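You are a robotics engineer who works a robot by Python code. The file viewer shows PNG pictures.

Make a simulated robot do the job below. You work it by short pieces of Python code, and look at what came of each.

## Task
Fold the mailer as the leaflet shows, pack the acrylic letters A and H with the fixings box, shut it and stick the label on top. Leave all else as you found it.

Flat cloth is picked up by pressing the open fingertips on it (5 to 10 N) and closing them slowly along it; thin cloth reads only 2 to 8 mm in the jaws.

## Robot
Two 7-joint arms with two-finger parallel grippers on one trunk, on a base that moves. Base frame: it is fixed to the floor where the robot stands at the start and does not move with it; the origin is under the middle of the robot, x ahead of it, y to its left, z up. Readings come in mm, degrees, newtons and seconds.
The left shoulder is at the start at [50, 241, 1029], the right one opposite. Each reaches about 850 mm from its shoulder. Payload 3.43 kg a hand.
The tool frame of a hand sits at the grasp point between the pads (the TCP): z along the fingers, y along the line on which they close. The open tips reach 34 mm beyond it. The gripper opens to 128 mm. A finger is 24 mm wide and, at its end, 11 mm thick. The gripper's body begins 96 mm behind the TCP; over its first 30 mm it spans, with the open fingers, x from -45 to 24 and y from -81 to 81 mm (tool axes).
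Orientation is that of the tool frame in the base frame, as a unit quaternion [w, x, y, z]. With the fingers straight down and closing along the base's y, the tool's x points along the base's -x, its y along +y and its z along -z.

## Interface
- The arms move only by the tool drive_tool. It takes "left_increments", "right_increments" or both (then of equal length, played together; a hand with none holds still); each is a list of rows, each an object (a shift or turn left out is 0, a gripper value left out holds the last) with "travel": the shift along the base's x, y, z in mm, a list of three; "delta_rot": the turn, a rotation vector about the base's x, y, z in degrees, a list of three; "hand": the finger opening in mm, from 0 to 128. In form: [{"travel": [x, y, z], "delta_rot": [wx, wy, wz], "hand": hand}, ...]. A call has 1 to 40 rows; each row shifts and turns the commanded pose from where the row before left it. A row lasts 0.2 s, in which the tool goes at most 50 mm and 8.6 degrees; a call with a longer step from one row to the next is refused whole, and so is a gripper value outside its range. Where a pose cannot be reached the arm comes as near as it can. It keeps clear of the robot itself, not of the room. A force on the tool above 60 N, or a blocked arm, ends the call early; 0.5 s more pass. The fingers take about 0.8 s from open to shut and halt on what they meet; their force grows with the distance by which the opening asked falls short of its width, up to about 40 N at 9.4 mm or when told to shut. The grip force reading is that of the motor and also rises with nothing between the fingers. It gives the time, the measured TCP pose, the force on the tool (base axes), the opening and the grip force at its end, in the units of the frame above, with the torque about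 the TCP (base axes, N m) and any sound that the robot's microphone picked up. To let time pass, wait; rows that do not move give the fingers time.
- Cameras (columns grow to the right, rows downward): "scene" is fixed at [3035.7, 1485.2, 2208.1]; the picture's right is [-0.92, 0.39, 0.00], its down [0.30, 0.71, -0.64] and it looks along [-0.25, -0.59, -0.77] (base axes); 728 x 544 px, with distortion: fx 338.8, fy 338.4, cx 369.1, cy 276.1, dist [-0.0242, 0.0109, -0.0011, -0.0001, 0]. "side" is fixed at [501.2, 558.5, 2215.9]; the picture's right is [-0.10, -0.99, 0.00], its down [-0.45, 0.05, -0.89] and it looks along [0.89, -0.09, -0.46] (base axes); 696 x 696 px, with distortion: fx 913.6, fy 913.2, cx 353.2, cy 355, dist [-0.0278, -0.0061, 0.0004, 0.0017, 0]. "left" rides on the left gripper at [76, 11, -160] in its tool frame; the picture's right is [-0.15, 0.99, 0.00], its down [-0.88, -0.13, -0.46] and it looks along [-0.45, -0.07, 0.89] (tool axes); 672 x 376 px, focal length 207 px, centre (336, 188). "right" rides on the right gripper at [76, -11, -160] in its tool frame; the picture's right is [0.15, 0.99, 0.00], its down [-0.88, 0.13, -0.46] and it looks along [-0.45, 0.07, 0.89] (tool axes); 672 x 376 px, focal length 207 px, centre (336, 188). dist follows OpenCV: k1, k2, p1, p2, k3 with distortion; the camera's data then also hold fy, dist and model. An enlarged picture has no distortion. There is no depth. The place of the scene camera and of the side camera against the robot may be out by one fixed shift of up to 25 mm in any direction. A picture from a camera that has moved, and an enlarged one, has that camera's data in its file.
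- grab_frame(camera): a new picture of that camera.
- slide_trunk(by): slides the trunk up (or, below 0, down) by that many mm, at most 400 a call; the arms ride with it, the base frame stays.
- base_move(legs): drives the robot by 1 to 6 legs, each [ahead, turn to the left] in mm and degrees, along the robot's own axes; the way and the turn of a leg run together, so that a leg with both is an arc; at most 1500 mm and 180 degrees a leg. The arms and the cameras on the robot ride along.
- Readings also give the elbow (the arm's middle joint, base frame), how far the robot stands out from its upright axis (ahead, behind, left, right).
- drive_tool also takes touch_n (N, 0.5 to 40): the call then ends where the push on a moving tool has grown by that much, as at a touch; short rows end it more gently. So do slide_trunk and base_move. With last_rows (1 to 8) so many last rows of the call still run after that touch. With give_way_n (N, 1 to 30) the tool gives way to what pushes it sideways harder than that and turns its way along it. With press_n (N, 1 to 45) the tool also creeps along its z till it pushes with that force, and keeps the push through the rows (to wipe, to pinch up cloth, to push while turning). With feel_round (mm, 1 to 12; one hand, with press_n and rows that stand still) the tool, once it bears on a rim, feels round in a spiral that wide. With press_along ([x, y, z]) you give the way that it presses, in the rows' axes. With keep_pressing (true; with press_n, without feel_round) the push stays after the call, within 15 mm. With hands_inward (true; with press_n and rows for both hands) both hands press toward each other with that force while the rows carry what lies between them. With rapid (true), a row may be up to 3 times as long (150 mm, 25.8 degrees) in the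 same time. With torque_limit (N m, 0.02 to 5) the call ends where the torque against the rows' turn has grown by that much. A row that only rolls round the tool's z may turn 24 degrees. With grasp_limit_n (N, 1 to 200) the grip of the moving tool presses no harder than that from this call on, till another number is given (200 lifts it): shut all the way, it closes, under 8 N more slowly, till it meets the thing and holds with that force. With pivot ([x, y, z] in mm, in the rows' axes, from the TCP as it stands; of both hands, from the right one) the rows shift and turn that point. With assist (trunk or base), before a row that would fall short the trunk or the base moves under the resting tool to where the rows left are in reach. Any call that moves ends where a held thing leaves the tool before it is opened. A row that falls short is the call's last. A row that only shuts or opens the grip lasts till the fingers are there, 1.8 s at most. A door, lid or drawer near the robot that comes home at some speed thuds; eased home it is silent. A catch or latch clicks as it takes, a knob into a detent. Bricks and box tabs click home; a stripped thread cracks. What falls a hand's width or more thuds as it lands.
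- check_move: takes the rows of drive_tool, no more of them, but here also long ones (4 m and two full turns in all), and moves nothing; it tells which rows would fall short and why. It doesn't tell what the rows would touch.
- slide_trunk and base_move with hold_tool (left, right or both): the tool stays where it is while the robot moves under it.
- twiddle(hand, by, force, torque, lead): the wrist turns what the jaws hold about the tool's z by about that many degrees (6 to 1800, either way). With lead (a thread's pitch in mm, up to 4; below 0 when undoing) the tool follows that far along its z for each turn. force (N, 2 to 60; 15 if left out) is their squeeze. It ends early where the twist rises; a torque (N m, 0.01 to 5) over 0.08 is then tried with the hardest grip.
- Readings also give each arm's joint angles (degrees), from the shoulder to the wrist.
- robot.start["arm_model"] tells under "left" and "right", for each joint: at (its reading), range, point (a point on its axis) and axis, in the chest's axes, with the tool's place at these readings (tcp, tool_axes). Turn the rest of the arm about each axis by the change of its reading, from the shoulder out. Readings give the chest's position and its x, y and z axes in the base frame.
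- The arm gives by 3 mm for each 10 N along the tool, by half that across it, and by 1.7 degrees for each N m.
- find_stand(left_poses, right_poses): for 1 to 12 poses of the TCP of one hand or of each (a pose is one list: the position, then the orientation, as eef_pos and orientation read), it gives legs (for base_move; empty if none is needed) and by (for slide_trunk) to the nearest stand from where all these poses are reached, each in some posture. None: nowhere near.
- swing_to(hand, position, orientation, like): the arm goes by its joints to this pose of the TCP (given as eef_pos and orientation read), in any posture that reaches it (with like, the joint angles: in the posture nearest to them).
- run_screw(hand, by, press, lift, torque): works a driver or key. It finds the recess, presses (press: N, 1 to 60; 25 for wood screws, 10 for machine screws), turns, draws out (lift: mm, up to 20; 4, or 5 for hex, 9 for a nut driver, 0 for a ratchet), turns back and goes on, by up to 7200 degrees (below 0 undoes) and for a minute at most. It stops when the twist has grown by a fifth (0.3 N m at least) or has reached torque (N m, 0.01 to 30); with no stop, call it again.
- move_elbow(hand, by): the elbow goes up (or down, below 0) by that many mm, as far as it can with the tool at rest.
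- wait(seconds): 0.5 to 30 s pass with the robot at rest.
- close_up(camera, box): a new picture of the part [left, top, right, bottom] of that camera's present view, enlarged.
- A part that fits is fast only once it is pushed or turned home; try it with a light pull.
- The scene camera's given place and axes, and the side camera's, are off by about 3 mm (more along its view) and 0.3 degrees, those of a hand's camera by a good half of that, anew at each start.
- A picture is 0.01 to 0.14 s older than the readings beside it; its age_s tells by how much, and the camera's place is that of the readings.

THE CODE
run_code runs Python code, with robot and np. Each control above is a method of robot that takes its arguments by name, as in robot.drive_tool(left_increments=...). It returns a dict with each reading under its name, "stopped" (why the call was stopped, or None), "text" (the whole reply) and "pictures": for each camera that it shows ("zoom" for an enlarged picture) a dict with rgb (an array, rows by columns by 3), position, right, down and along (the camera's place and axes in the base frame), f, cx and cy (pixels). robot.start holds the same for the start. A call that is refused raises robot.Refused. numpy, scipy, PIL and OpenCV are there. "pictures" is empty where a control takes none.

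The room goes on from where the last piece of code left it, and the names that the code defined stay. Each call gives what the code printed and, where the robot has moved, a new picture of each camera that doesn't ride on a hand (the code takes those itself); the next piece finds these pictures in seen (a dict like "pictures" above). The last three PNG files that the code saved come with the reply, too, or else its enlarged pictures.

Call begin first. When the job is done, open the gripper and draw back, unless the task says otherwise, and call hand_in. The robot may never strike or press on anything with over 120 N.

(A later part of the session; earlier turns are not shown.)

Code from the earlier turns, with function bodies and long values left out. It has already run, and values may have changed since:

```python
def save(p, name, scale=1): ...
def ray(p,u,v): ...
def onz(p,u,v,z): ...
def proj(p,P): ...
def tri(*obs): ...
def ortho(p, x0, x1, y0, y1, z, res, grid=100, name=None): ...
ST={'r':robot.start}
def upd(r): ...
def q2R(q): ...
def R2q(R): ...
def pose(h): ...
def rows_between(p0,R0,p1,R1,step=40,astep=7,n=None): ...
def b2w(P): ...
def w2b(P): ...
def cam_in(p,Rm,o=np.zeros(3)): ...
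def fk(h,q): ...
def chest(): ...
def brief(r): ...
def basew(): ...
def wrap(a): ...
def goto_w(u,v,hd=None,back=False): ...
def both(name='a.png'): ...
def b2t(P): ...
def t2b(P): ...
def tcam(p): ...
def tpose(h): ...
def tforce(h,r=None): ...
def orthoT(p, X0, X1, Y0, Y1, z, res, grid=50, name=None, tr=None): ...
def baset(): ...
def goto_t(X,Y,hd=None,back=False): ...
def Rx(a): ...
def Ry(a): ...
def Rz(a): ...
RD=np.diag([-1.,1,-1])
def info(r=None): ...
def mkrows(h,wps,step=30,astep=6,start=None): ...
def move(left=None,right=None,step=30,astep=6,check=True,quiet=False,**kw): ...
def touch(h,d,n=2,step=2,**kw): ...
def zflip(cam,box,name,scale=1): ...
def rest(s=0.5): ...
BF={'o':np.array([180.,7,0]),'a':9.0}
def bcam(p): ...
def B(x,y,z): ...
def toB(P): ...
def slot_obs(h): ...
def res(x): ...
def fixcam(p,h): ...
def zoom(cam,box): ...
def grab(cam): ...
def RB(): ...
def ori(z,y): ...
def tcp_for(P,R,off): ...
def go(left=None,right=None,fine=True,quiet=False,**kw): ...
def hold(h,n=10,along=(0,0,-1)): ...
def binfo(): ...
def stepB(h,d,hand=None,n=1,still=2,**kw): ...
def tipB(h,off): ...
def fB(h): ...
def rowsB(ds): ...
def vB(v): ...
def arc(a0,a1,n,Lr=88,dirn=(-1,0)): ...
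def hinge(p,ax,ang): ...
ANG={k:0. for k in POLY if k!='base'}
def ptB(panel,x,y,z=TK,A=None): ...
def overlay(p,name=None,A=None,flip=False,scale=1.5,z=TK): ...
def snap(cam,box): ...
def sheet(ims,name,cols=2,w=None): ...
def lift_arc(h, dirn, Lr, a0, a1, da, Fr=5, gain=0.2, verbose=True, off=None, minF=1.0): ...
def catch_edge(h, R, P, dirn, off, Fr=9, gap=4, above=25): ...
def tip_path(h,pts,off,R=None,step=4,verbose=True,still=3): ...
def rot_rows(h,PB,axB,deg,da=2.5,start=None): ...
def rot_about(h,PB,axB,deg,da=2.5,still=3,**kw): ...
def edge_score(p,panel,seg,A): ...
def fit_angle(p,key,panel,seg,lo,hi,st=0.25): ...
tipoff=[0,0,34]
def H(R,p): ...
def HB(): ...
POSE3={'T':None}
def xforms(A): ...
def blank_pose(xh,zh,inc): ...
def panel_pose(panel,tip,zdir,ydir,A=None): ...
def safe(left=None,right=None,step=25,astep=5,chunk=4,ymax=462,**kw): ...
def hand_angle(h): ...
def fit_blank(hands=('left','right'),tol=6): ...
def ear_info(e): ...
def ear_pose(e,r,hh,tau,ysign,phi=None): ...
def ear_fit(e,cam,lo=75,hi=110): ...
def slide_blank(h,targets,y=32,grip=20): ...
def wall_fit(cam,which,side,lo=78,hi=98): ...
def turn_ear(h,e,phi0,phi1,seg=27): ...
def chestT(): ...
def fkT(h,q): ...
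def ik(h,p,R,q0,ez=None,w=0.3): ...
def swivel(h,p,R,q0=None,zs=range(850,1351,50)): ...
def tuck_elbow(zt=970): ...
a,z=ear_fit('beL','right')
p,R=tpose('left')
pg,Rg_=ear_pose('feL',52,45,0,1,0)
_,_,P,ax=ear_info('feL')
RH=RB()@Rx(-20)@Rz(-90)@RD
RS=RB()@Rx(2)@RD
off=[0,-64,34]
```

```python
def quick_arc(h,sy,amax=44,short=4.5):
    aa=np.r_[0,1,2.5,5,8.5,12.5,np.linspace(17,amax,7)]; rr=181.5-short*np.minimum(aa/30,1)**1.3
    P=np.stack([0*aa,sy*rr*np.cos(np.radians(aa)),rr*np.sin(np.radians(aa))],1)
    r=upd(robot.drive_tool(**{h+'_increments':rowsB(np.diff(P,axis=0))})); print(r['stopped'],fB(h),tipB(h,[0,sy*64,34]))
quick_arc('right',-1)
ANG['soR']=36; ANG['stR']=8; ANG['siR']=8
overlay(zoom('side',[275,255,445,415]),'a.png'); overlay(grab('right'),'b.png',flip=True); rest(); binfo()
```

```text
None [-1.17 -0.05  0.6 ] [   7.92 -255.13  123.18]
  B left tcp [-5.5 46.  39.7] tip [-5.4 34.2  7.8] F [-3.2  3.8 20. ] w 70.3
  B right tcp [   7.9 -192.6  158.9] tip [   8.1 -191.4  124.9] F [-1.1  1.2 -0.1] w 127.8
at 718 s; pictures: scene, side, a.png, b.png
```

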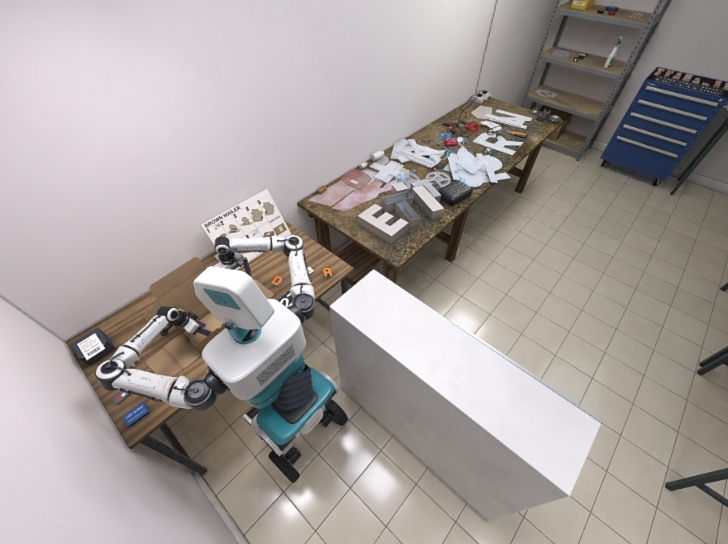

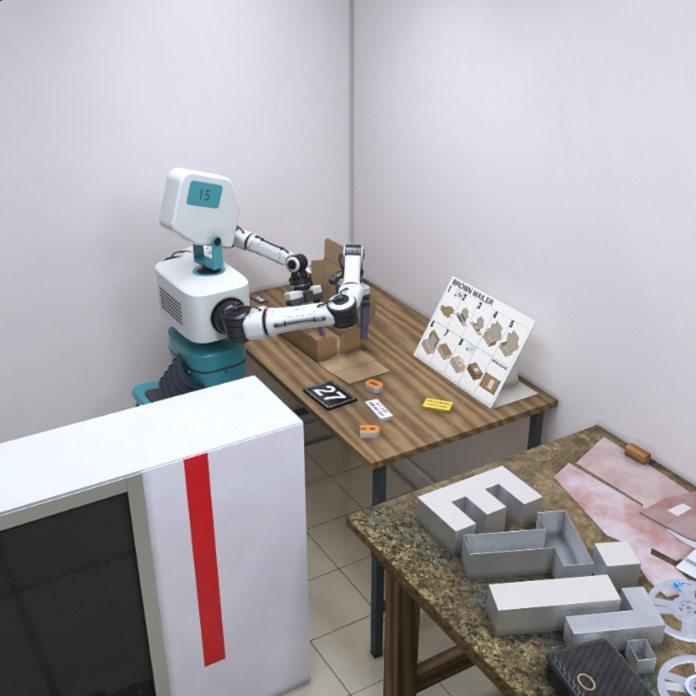

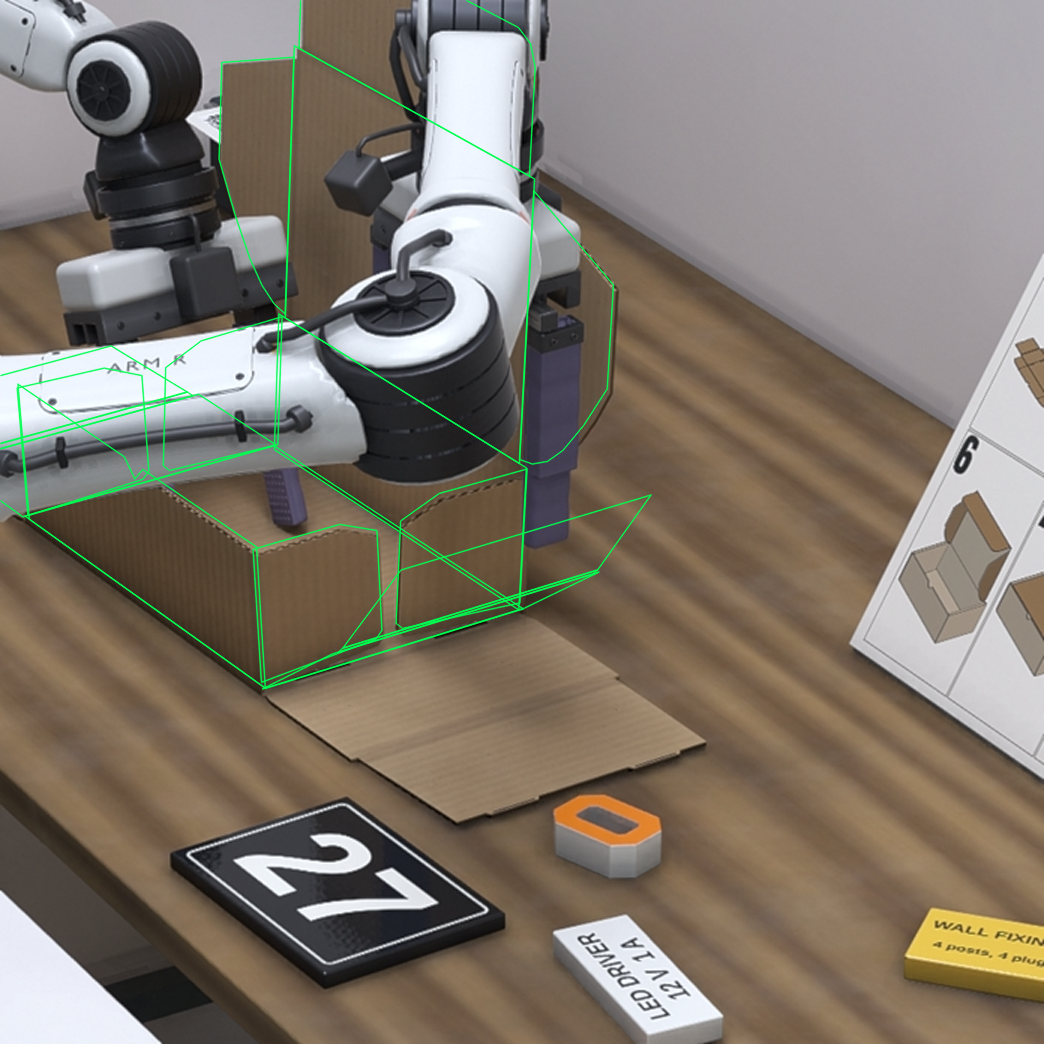

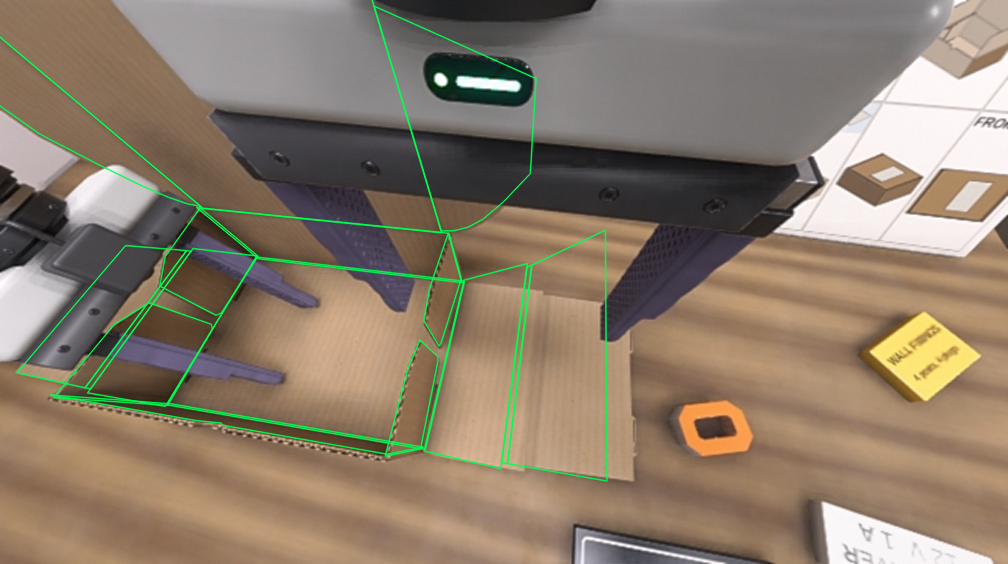

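```python
ANG['soR']=0; ANG['stR']=0; ANG['siR']=0
def Rside(sy,tau): return RB()@Rx(-sy*tau)@RD
stepB('left',[0,12,35],n=4)
safe(left=[(B(-15,60,170),RB()@Rx(-5)@Rz(-90)@RD,36)],right=[(tcp_for(B(15,-345,75),Rside(-1,50),tipoff),Rside(-1,50),0)])
def fit_front(cam,sides=(1,)):
    # place of the box along x from the fluted top edge of the front wall is not separable from its lean; use slots where seen
    fit_blank((cam,))
fit_blank(); print(wall_fit('left','front',1))
overlay(zoom('left',[180,0,500,200]),'a.png',flip=True); overlay(zoom('right',[136,0,536,224]),'b.png',flip=True); info()
```

```text
no slots seen
(88.25, 32.0)
t=724.7 stop=None
 left: tcp=[224.6  62.2 945.8] z=[ 0.   -0.08 -1.  ] y=[ 1.    0.06 -0.  ] F=[0.4 0.1 0.2] w=35.9 ff=0.1 el=[  74.  343. 1185.] q=[115, 25, -102, 94, 114, -84, -23]
 right: tcp=[ 277.3 -363.9  874.7] z=[-0.05  0.76 -0.64] y=[-0.04  0.64  0.76] F=[-0.7 -0.4 -0.6] w=43.4 ff=0.1 el=[   6. -493.  949.] q=[48, 51, -19, 65, -77, 109, -172]
at 726 s; pictures: scene, side, a.png, b.png
```

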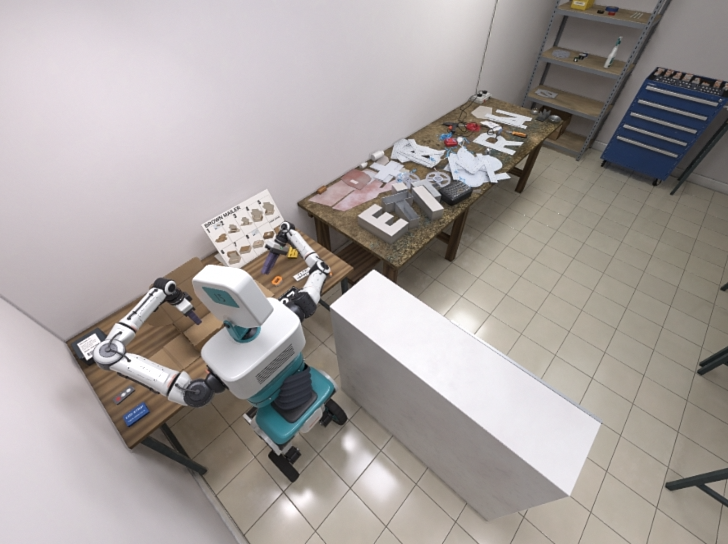

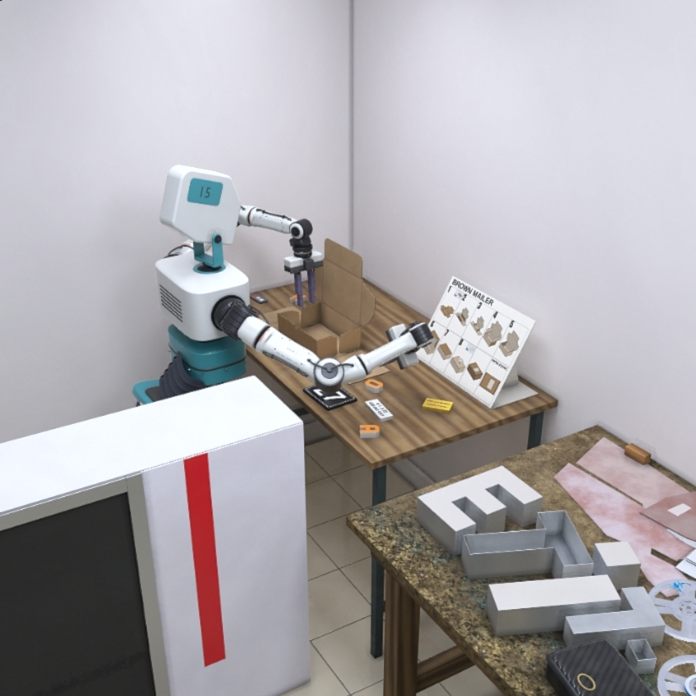

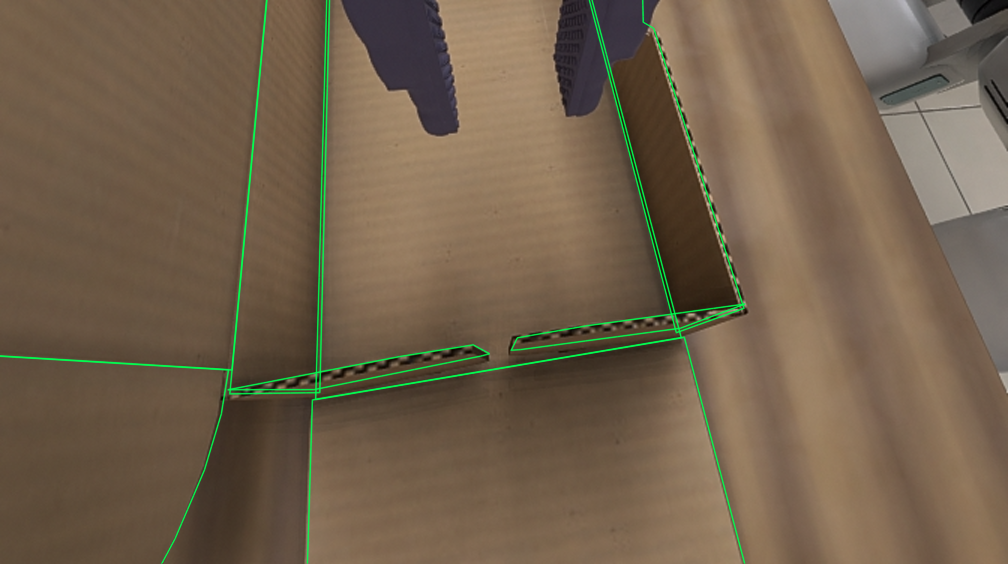

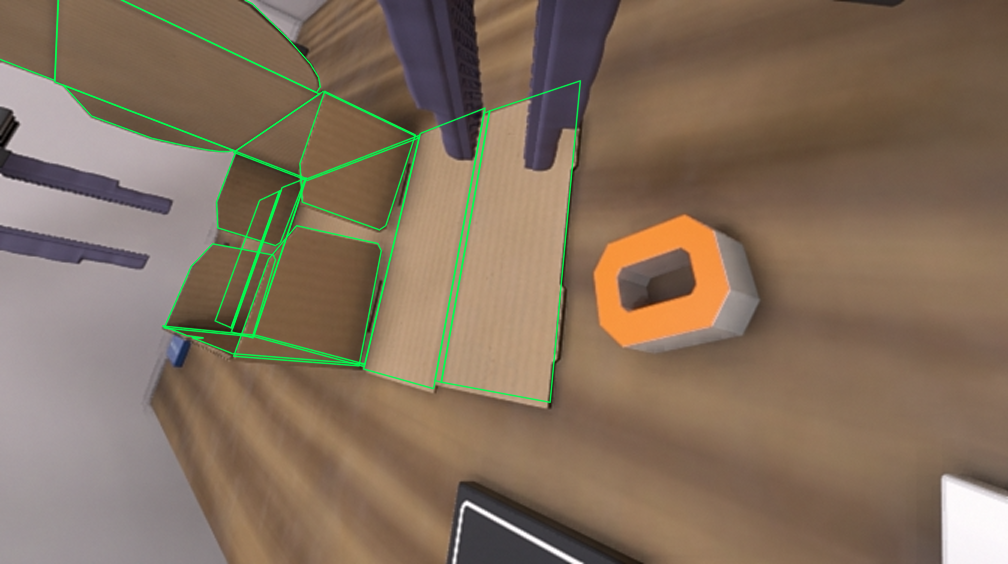

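```python
stepB('right',[0,0,0],hand=0,still=5,grasp_limit_n=30); print(ST['r']['right_gripper_width'])
def side_pose(sy,s_pad,z_pad,tau,w,x=0):
    # (s_pad,z_pad): lower edge of the inner finger's pad; s runs inward from the side crease
    R=Rside(sy,tau); P=B(x,sy*(132-s_pad),z_pad); return tcp_for(P,R,[0,-sy*w/2,34]),R,w
def support(n,tau):
    # offset of the finger's touching corner from the pad's lower edge, along the face normal n (s,z)
    t=np.radians(tau); yi=np.array([np.cos(t),np.sin(t)]); zf=np.array([np.sin(t),-np.cos(t)])
    cs=[0*yi,yi*9.5-zf*1.0]; k=int(np.argmin([c_@n for c_ in cs])); return cs[k]
def rise_pose(sy,th,tau,r=162,x=0):
    a=np.radians(th); e=np.array([-np.cos(a),np.sin(a)]); n=np.array([-np.sin(a),-np.cos(a)])
    P=np.array([0,1.4])+r*e+1.4*n-support(n,tau); return side_pose(sy,P[0],P[1],tau,0,x)
def roll_pose(sy,psi,tau,r,m=0,x=0):
    a=np.radians(psi); e=np.array([np.sin(a),np.cos(a)]); n=np.array([-np.cos(a),np.sin(a)])
    P=np.array([6.5*np.sin(a/2),90.4+6.5*np.cos(a/2)])+r*e+1.4*n-support(n,tau)
    return side_pose(sy,P[0],P[1],tau,max(0,(P[0]+1.4+m)/np.cos(np.radians(tau))),x)
RISE=[(9,50),(18,50),(27,50),(36,48),(45,45),(54,40),(63,35),(72,30),(81,25),(90,20)]
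ROLL=[(15,20,66,8),(30,20,65,8),(45,20,64,8),(60,20,63,5),(75,20,62,2),(90,20,61,0),(105,15,60,0),(120,10,60,0),(135,5,60,0),(150,0,60,0),(160,0,60,0),(170,0,60,0)]
for a in ROLL: p,R,w=roll_pose(-1,*a); print(a,toB(p).round(1),round(w,1))
q=np.array(ST['r']['right_joint angles'])
for p,R,w in [rise_pose(-1,*a,x=12) for a in RISE]+[roll_pose(-1,*a) for a in ROLL]:
    q,e,el=ik('right',p,R,q); print(toB(p).round(),q.round(),round(e,1),el.round())
```

```text
0.0
(15, 20, 66, 8) [  -0.  -144.3  185.6] 18.5
(30, 20, 65, 8) [  -0.  -136.1  175.3] 36.0
(45, 20, 64, 8) [   0.  -129.2  161.8] 50.6
(60, 20, 63, 5) [  -0.  -122.6  146.5] 58.4
(75, 20, 62, 2) [  -0.  -113.6  132.7] 71.2
(90, 20, 61, 0) [   0.  -111.5  116.2] 71.3
(105, 15, 60, 0) [  -0.  -109.8  104.3] 67.2
(120, 10, 60, 0) [   0.  -109.5   93.1] 60.6
(135, 5, 60, 0) [   0.  -111.    83.1] 51.0
(150, 0, 60, 0) [   0.  -114.    74.8] 38.9
(160, 0, 60, 0) [  -0.  -118.6   69.6] 29.6
(170, 0, 60, 0) [   0.  -123.6   66.1] 19.7
[  12. -324.   39.] [  39.   49.  -19.   72.  -78.  101. -172.] 0.0 [  -9. -485.  916.]
[  12. -318.   64.] [  41.   49.  -19.   74.  -77.  102. -168.] 0.0 [  -6. -487.  922.]
[  12. -308.   88.] [  43.   49.  -19.   76.  -76.  102. -164.] 0.0 [  -1. -487.  927.]
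[  12. -295.  111.] [  46.   49.  -20.   80.  -77.  103. -159.] 0.0 [   7. -485.  935.]
[  12. -278.  132.] [  50.   48.  -21.   84.  -78.  104. -153.] 0.0 [  18. -481.  943.]
[  12. -257.  151.] [  55.   46.  -24.   87.  -81.  106. -146.] 0.0 [  34. -472.  954.]
[  12. -234.  167.] [  60.   43.  -28.   90.  -84.  108. -140.] 0.0 [  53. -459.  966.]
[  12. -208.  179.] [  65.   39.  -32.   91.  -87.  110. -134.] 0.0 [  72. -442.  978.]
[  12. -181.  187.] [  69.   35.  -36.   92.  -90.  113. -129.] 0.0 [  91. -420.  990.]
[  12. -154.  191.] [  73.   30.  -40.   91.  -93.  115. -125.] 0.0 [ 108. -395. 1002.]
[  -0. -144.  186.] [  72.   30.  -40.   95.  -93.  114. -122.] 0.0 [ 106. -396.  996.]
[  -0. -136.  175.] [  71.   29.  -41.   96.  -94.  113. -122.] 0.0 [ 106. -392.  990.]
[   0. -129.  162.] [  69.   29.  -41.   96.  -95.  112. -121.] 0.0 [ 105. -391.  983.]
[  -0. -123.  147.] [  68.   29.  -42.   97.  -96.  110. -122.] 0.0 [ 103. -389.  974.]
[  -0. -114.  133.] [  66.   28.  -43.   97.  -98.  109. -121.] 0.0 [ 102. -386.  967.]
[   0. -112.  116.] [  64.   28.  -44.   98.  -99.  107. -122.] 0.0 [  98. -387.  958.]
[  -0. -110.  104.] [  66.   27.  -48.   97. -102.  109. -121.] 0.0 [ 103. -378.  962.]
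[   0. -109.   93.] [  67.   25.  -51.   96. -105.  111. -120.] 0.0 [ 108. -368.  965.]
[   0. -111.   83.] [  68.   23.  -54.   95. -107.  113. -119.] 0.0 [ 113. -359.  968.]
[   0. -114.   75.] [  69.   22.  -57.   94. -109.  115. -119.] 0.0 [ 117. -350.  972.]
[  -0. -119.   70.] [  68.   22.  -57.   95. -110.  114. -119.] 0.0 [ 114. -355.  969.]
[   0. -124.   66.] [  68.   23.  -57.   95. -110.  114. -120.] 0.0 [ 112. -359.  967.]
at 728 s; pictures: scene, side
```

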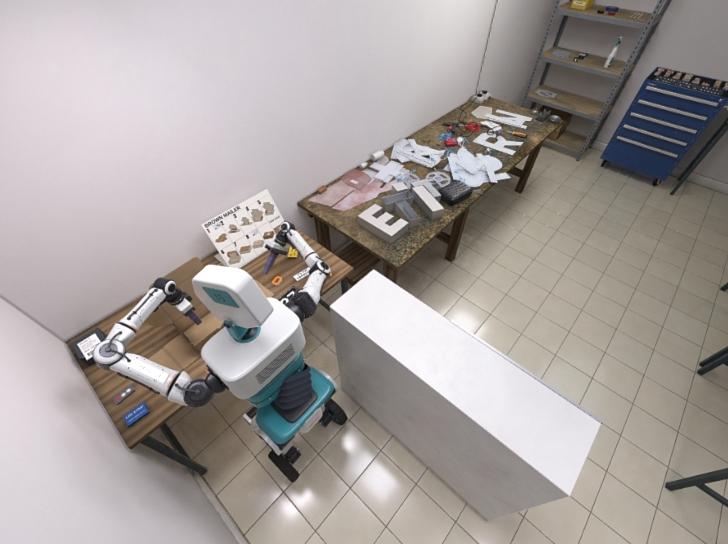

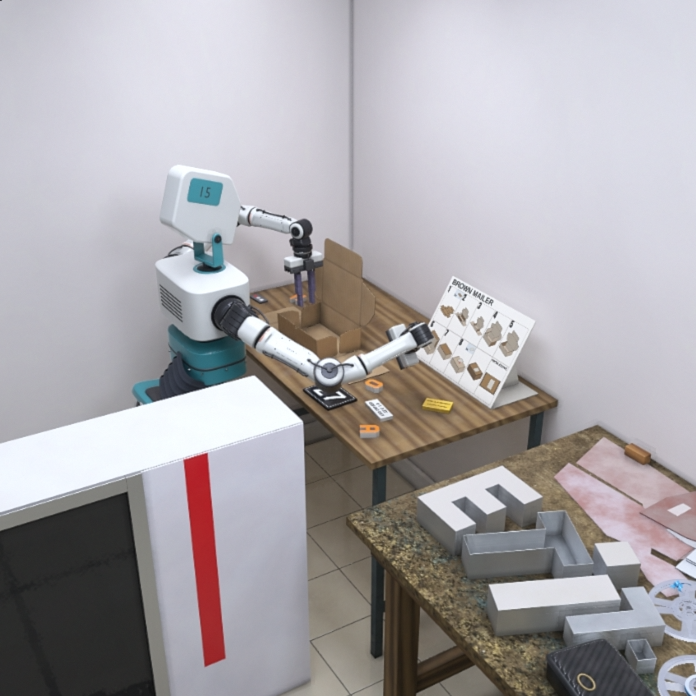

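```python
ANG['front']=88
def grip_front(h,y=32,grip=35):
    pg,Rg_=panel_pose('front',(-86.5-42,y),(1,0,0),(0,0,1))
    safe(**{h:[(pg+[0,0,75],Rg_,36)]}); go(**{h:[(pg,Rg_)]},step=12,quiet=True)
    stepB(h,[0,0,0],hand=0,still=6,grasp_limit_n=grip); print('w',ST['r'][h+'_gripper_width'],fB(h))
grip_front('left')
rot_about('left',(0,133,0.5),(1,0,0),-9,da=0.8)
POSE3['T']=HB()@H(np.eye(3),[0,133,0.5])@H(Rx(-9),[0,0,0])@H(np.eye(3),[0,-133,0])
Rr=Rside(-1,50)@Rz(12)
go(right=[(tcp_for(B(16,-335,52),Rr,tipoff),Rr)],step=10,quiet=True)
overlay(zoom('right',[136,0,536,224]),'a.png',flip=True); overlay(zoom('side',[275,255,445,415]),'b.png');
```

```text
w 2.3 [0.1 0.4 0.3]
rot -9 F [ 1.2 -0.4  0. ] M [ 0.25 -0.01 -0.06] w 2.3 el [  70.  369. 1164.]
at 742 s; pictures: scene, side, a.png, b.png
```

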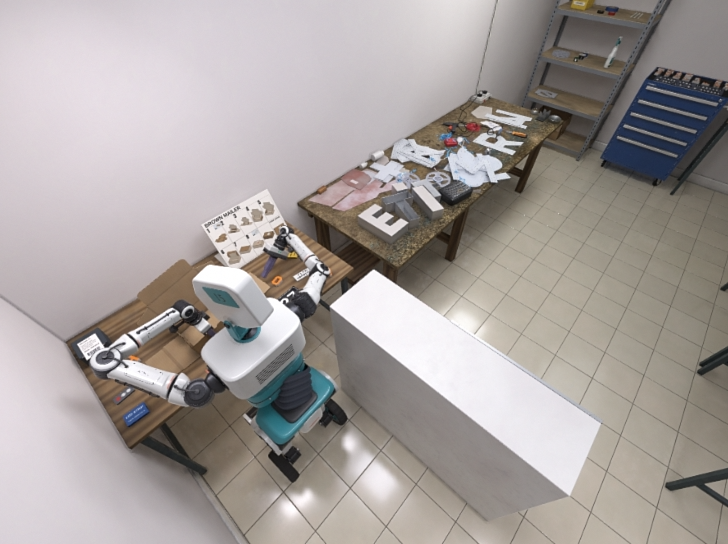

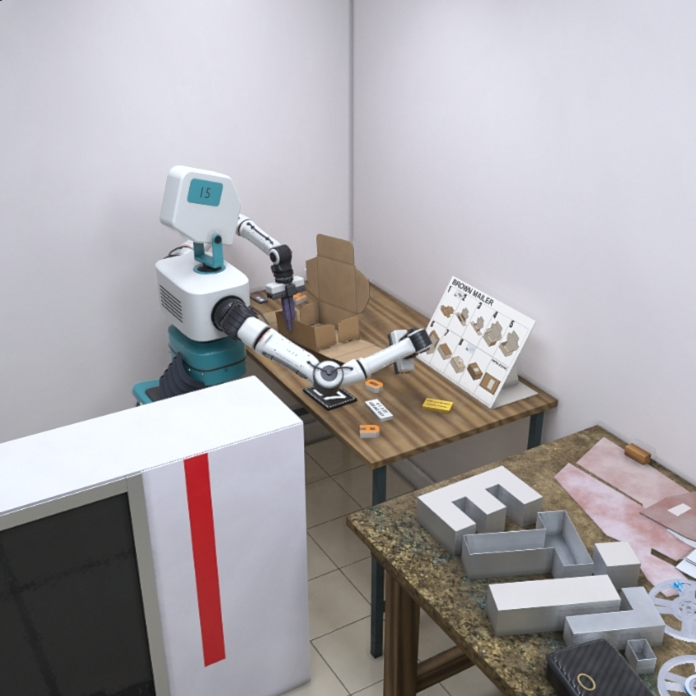

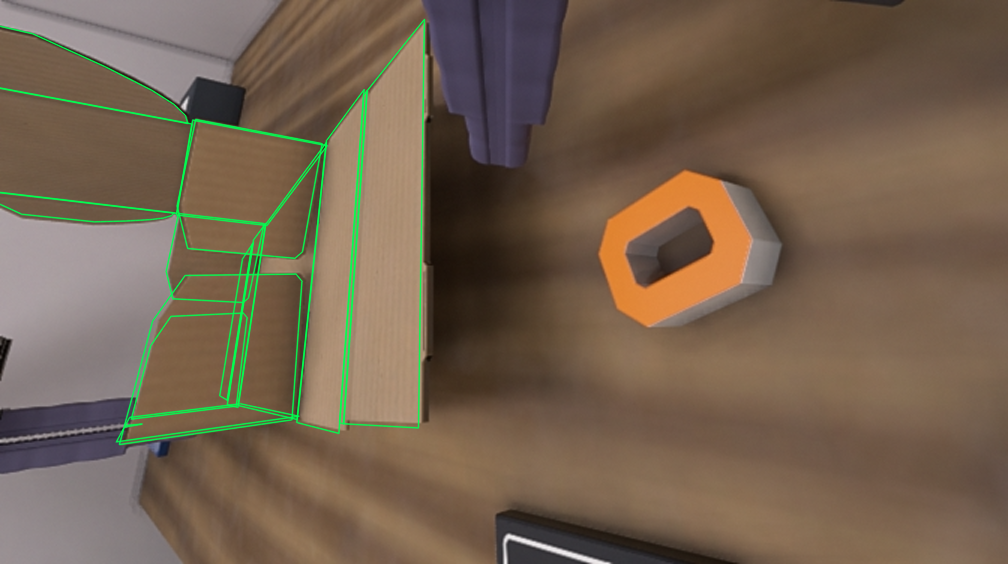

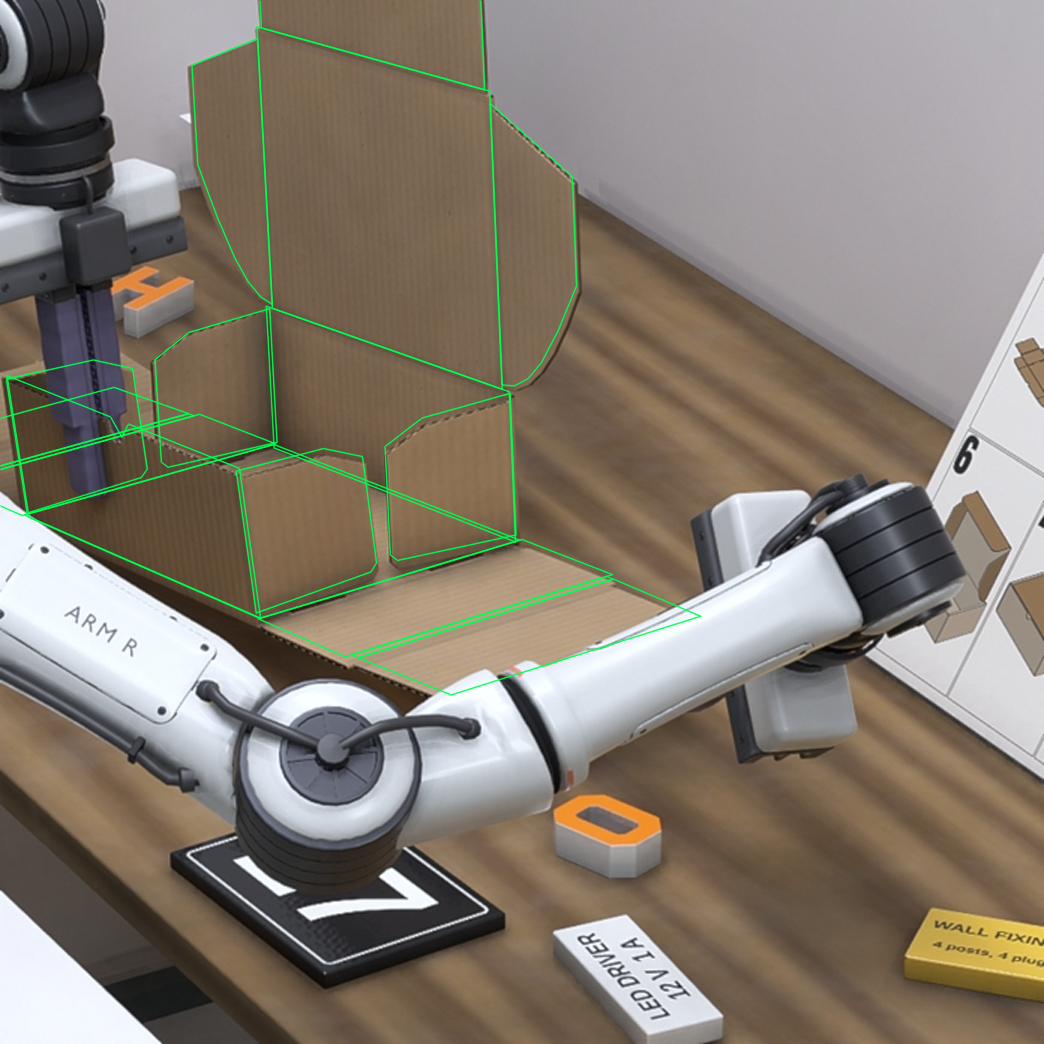

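```python
go(right=[(tcp_for(B(14,-297,19),Rr,tipoff),Rr)],step=6,quiet=True); binfo(); print(b2t(ST['r']['right_elbow']))
rot_about('left',(0,133,0.5),(1,0,0),6,da=0.8)
stepB('left',[0,0,0],hand=36,still=4); stepB('left',[0,0,75],n=4)
POSE3['T']=None
RH=RB()@Rx(-20)@Rz(-90)@RD
safe(left=[(tcp_for(B(-5,35,115),RH,tipoff),RH,70),(tcp_for(B(-5,35,35),RH,tipoff),RH)])
move(left=[(tcp_for(B(-5,35,11),RH,tipoff),RH)],step=3,quiet=True); rest(); binfo(); hold('left',20); binfo()
ANG['soR']=13; ANG['stR']=3; ANG['siR']=3
overlay(zoom('right',[136,0,536,224]),'a.png',flip=True); overlay(zoom('side',[275,255,445,415]),'b.png'); overlay(grab('left'),'c.png',flip=True);
```

```text
B left tcp [-87.5  45.7  91.7] tip [-86.6  40.5  58.1] F [0.9 0.1 0.3] w 2.3
  B right tcp [  15.9 -324.6   40. ] tip [  15.8 -298.6   18.1] F [ 0.   0.  -0.2] w 0.0
[  -4.5  -484.88  919.1 ]
rot 6 F [ 0.   0.  -0.2] M [ 0.02 -0.02  0.  ] w 2.3 el [  85.  330. 1170.] 
  B left tcp [-4.9 46.5 41.8] tip [-5.1 34.8  9.9] F [-0.2  0.3  0.1] w 69.7
  B right tcp [  15.6 -325.    39.9] tip [  15.5 -299.    18. ] F [-0.2  0.5  0.1] w 0.0
t=758.0 stop=None
 left: tcp=[234.6  51.4 819.8] z=[ 0.02 -0.35 -0.94] y=[ 1.    0.06 -0.  ] F=[-3.2  3.3 19.3] w=69.3 ff=0.2 el=[  77.  381. 1101.] q=[99, 33, -106, 99, 105, -60, -28]
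 right: tcp=[ 277.9 -317.8  820.1] z=[-0.05  0.76 -0.64] y=[0.17 0.64 0.75] F=[ 0.5 -0.8  0.9] w=0.0 ff=16.7 el=[  -5. -487.  917.] q=[41, 49, -21, 71, -78, 100, -160]
  B left tcp [-5.8 46.5 40.1] tip [-5.8 34.7  8.2] F [-3.   3.5 19.3] w 69.3
  B right tcp [  14.6 -324.6   40.4] tip [  14.6 -298.6   18.5] F [ 0.5 -0.8  0.9] w 0.0
at 758 s; pictures: scene, side, a.png, b.png, c.png
```

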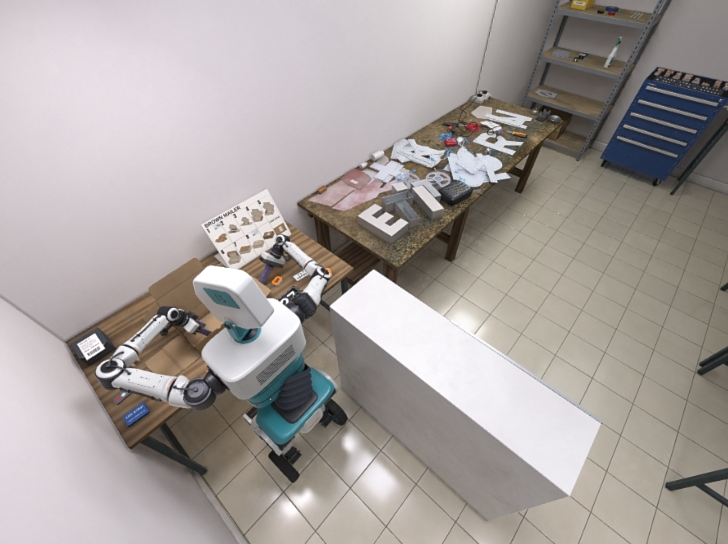

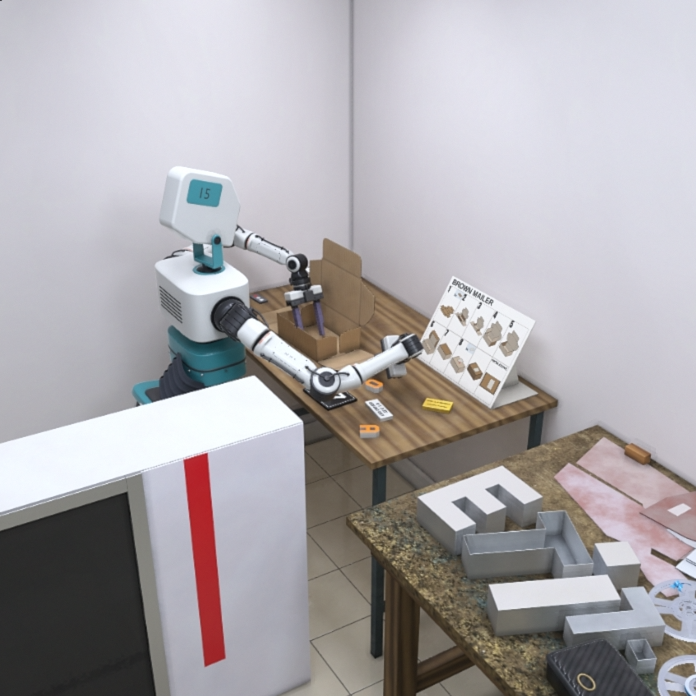

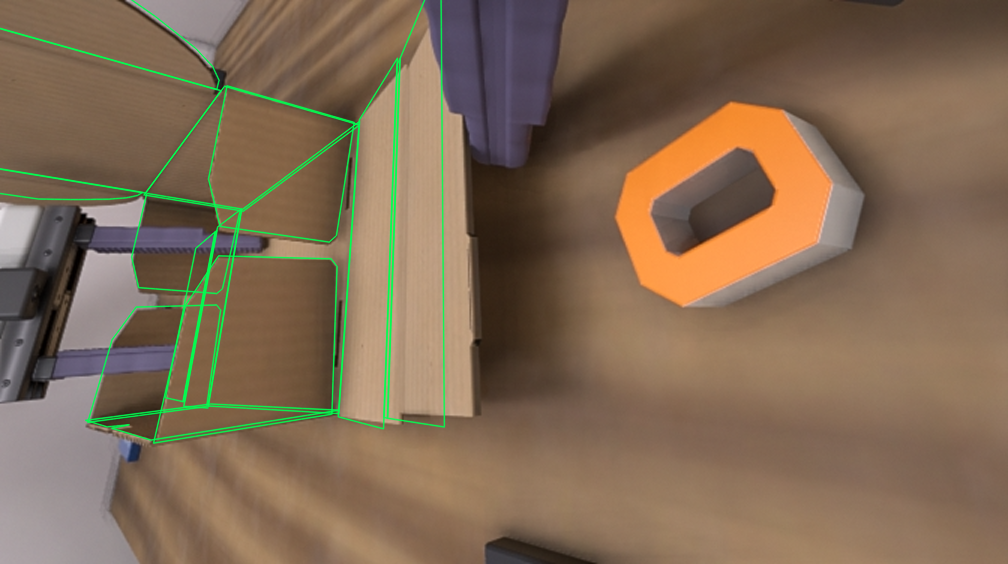

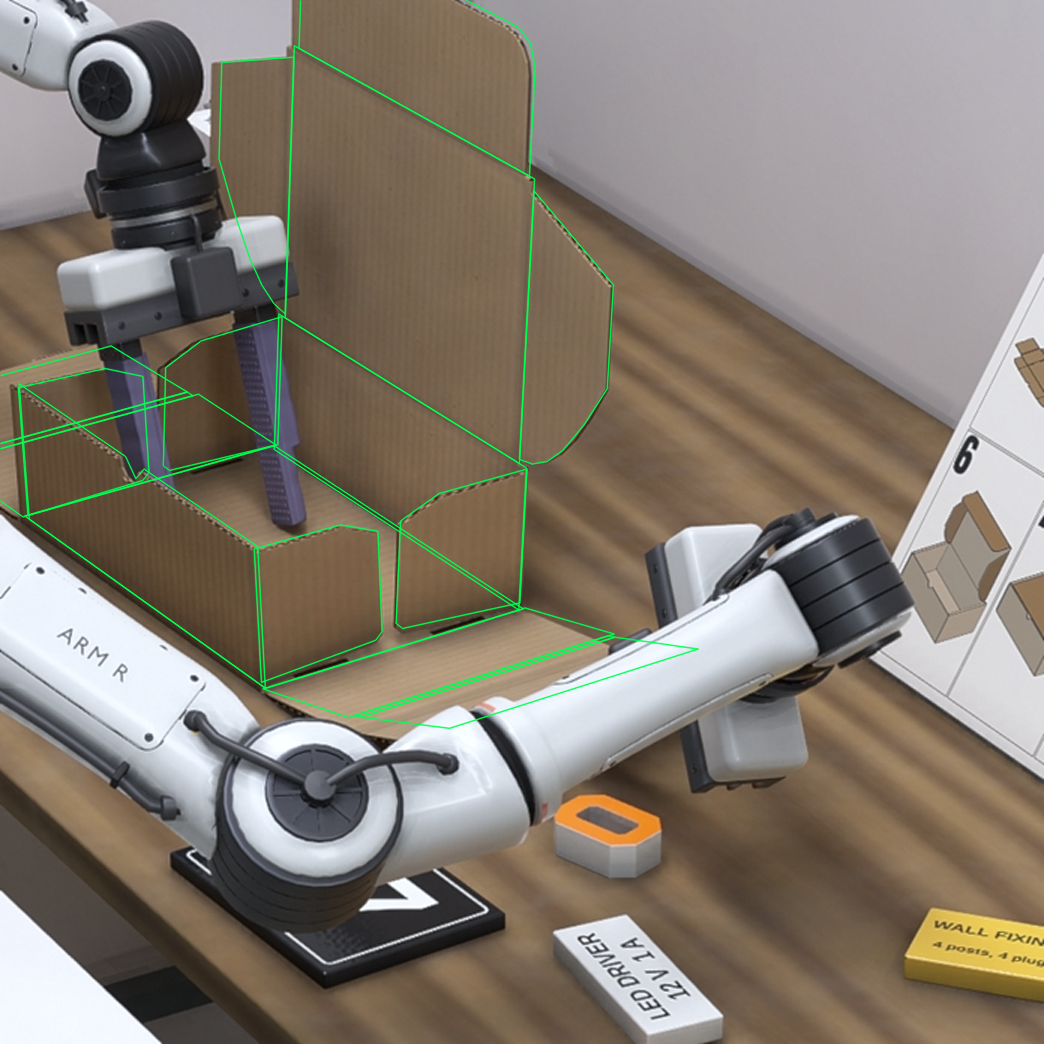

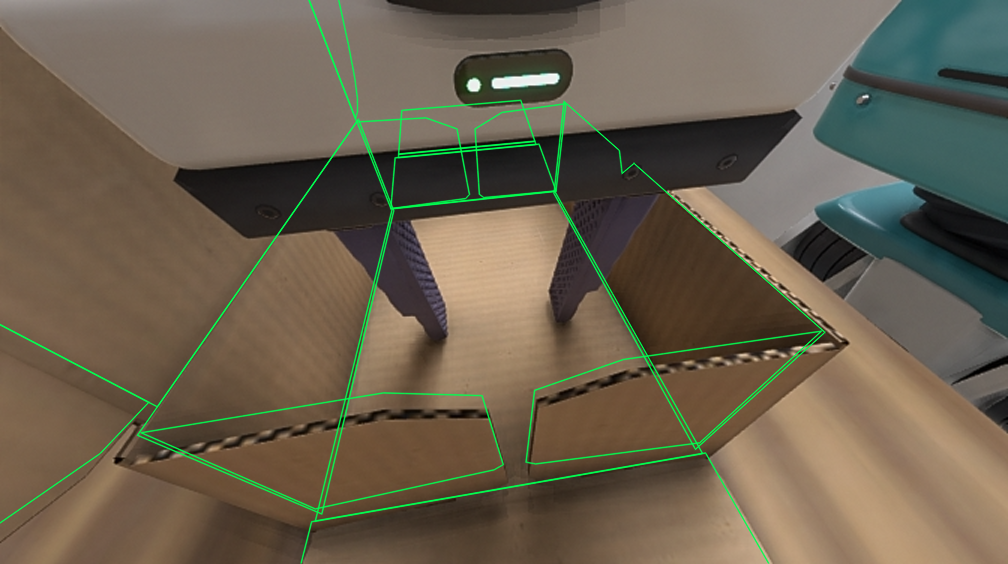

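```python
BF['o']=BF['o']+RB()@[0,2.5,0]
def run_poses(h,poses,step=5,astep=2.5,fmax=12,label=None):
    for i,(p,R,w) in enumerate(poses):
        rows=mkrows(h,[(p,R)],step,astep)
        if w is not None and abs(w-ST['r'][h+'_gripper_width'])>2.5: rows[0]['hand']=float(w)
        rows+=[{'travel':[0,0,0]}]*3
        t=robot.check_move(**{h+'_increments':rows})['text']
        if not t.startswith('every'): print(t); return False
        r=upd(robot.drive_tool(**{h+'_increments':rows})); f=fB(h); o='left' if h=='right' else 'right'
        extra=[l for l in r['text'].split('\n') if any(k in l for k in('sound','click','hear','microph'))]
        print(label[i] if label else i,'err',(toB(tpose(h)[0])-toB(p)).round(1),'F',f.round(1),'w',r[h+'_gripper_width'],'ff',r[h+'_finger_force'],'Fo',fB(o).round(1),'elL',round(b2t(r['left_elbow'])[1]),r['stopped'] or '',extra or '')
        if r['stopped'] or np.linalg.norm(f)>fmax or b2t(r['left_elbow'])[1]>470: print('halt'); return False
    return True
ps=[]
for k,a in enumerate(RISE[1:8]):
    p,R,w=rise_pose(-1,*a,r=160,x=max(0,12-3*k)); ps.append((p,R@Rz(max(0,9-3*k)),None))
run_poses('right',ps,label=RISE[1:8])
ANG['soR']=66; ANG['stR']=7; ANG['siR']=7
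overlay(grab('right'),'a.png',flip=True); overlay(zoom('side',[275,255,445,415]),'b.png');
```

```text
(18, 50) err [-1.4  0.4 -0.4] F [-0.3 -1.6 -0.5] w 0.0 ff 16.1 Fo [-3.6  3.7 18.5] elL 381  
(27, 50) err [ 0.8 -0.7 -0.3] F [-1.2 -0.4  0. ] w 0.0 ff 17.0 Fo [-3.7  3.4 19.4] elL 381  
(36, 48) err [1.2 0.9 0.5] F [ 0.4 -0.5 -0.7] w 0.0 ff 16.8 Fo [-2.6  2.  18.1] elL 381  
(45, 45) err [-0.6 -0.3  0. ] F [-0.3  0.4 -1.4] w 0.0 ff 16.6 Fo [-3.2  3.5 19.5] elL 381  
(54, 40) err [1.  1.2 0.8] F [-0.7 -1.  -0.4] w 0.0 ff 16.4 Fo [-2.5  3.1 20.7] elL 382  
(63, 35) err [-1.8 -0.2 -0.4] F [-0.9 -1.3 -0.7] w 0.0 ff 16.4 Fo [-3.7  3.7 20.9] elL 382  
(72, 30) err [ 0.2 -0.8 -0.4] F [ 0.3 -1.3 -1.1] w 0.0 ff 16.7 Fo [-3.1  3.6 18.6] elL 382
at 772 s; pictures: scene, side, a.png, b.png
```

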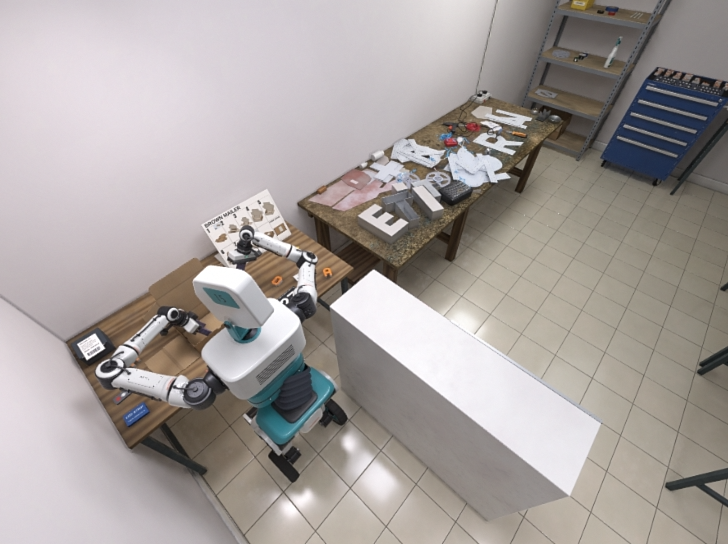

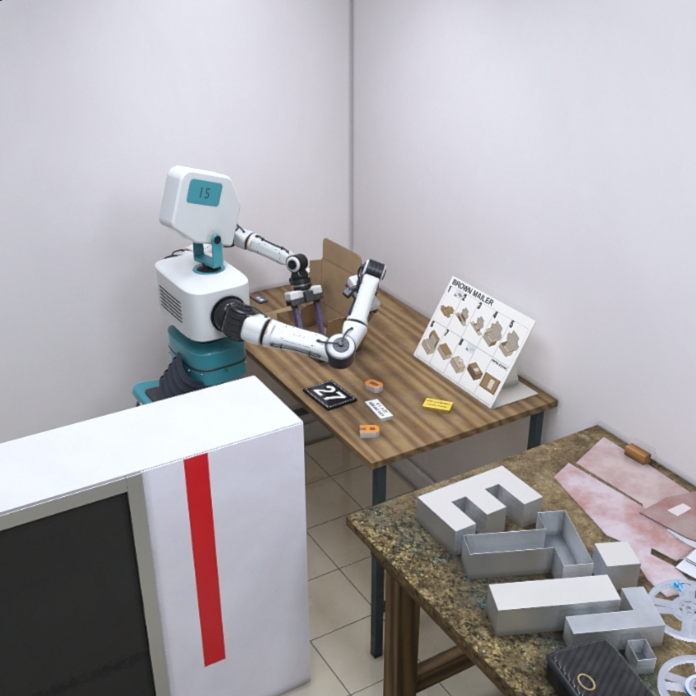

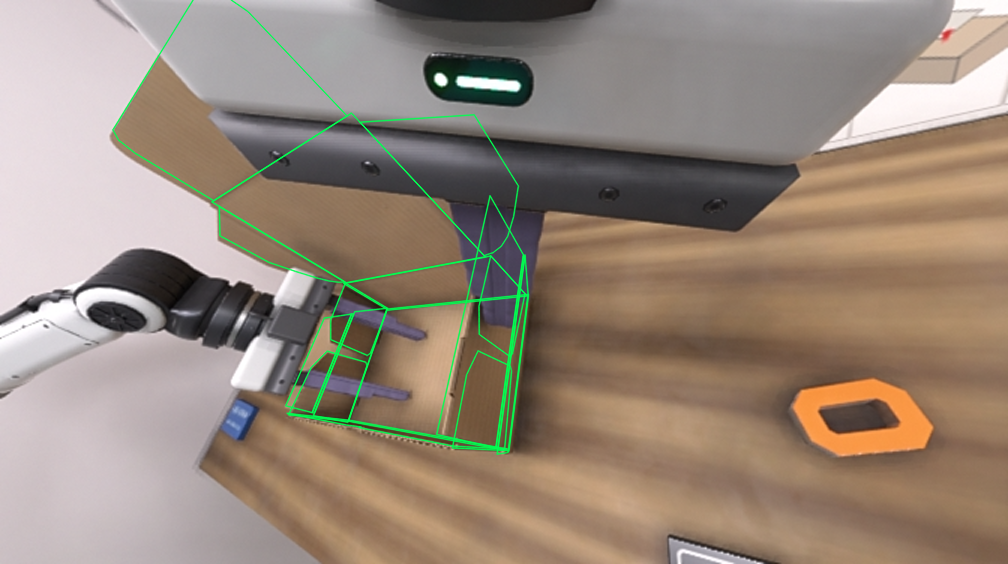

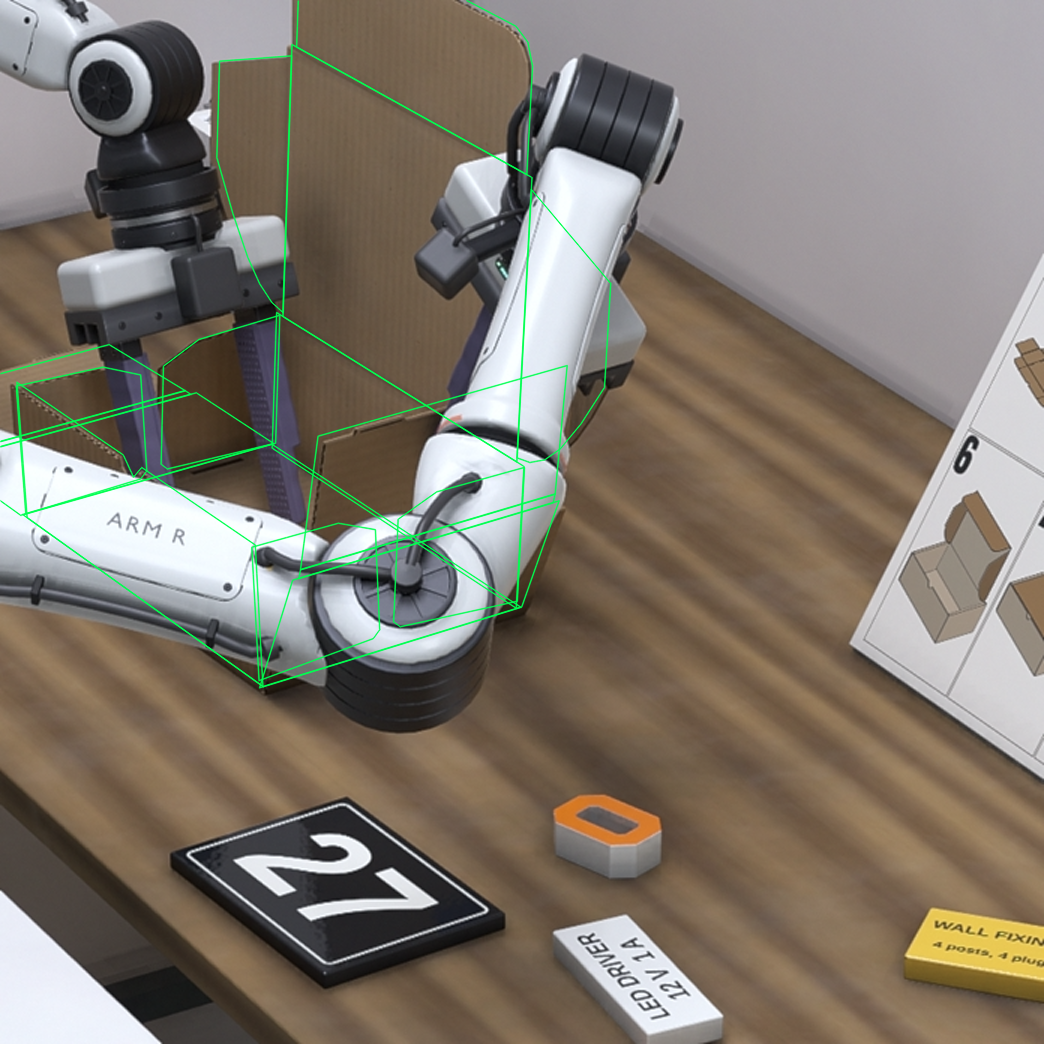

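```python
ps=[rise_pose(-1,*a,r=160) for a in RISE[8:]]; ps=[(p,R,None) for p,R,w in ps]+[roll_pose(-1,*a) for a in ROLL[:3]]
run_poses('right',ps,label=RISE[8:]+ROLL[:3])
ANG['soR']=90; ANG['stR']=22.5; ANG['siR']=22.5
overlay(zoom('right',[246,30,446,190]),'a.png',flip=True); overlay(zoom('side',[275,255,445,415]),'b.png');
```

```text
(81, 25) err [ 1.   0.1 -0.7] F [-0.3 -1.   0.7] w 0.0 ff 15.9 Fo [-2.6  3.2 19. ] elL 382  
(90, 20) err [-1.   0.7  1.9] F [ 0.3 -0.6  0.2] w 0.0 ff 16.2 Fo [-4.   4.2 20.9] elL 383  
(15, 20, 66, 8) err [ 0.3 -0.9 -0.7] F [-0.6 -1.1  0.9] w 18.8 ff 0.2 Fo [-3.   3.5 21.9] elL 383  
(30, 20, 65, 8) err [-0.   0.1 -0.4] F [-0.3 -0.8  0.9] w 35.9 ff 0.2 Fo [-3.4  3.9 21. ] elL 383  
(45, 20, 64, 8) err [0.6 0.5 0.3] F [ 0.7 -0.   2.9] w 51.0 ff 0.4 Fo [-3.4  4.3 20.8] elL 383
at 780 s; pictures: scene, side, a.png, b.png
```

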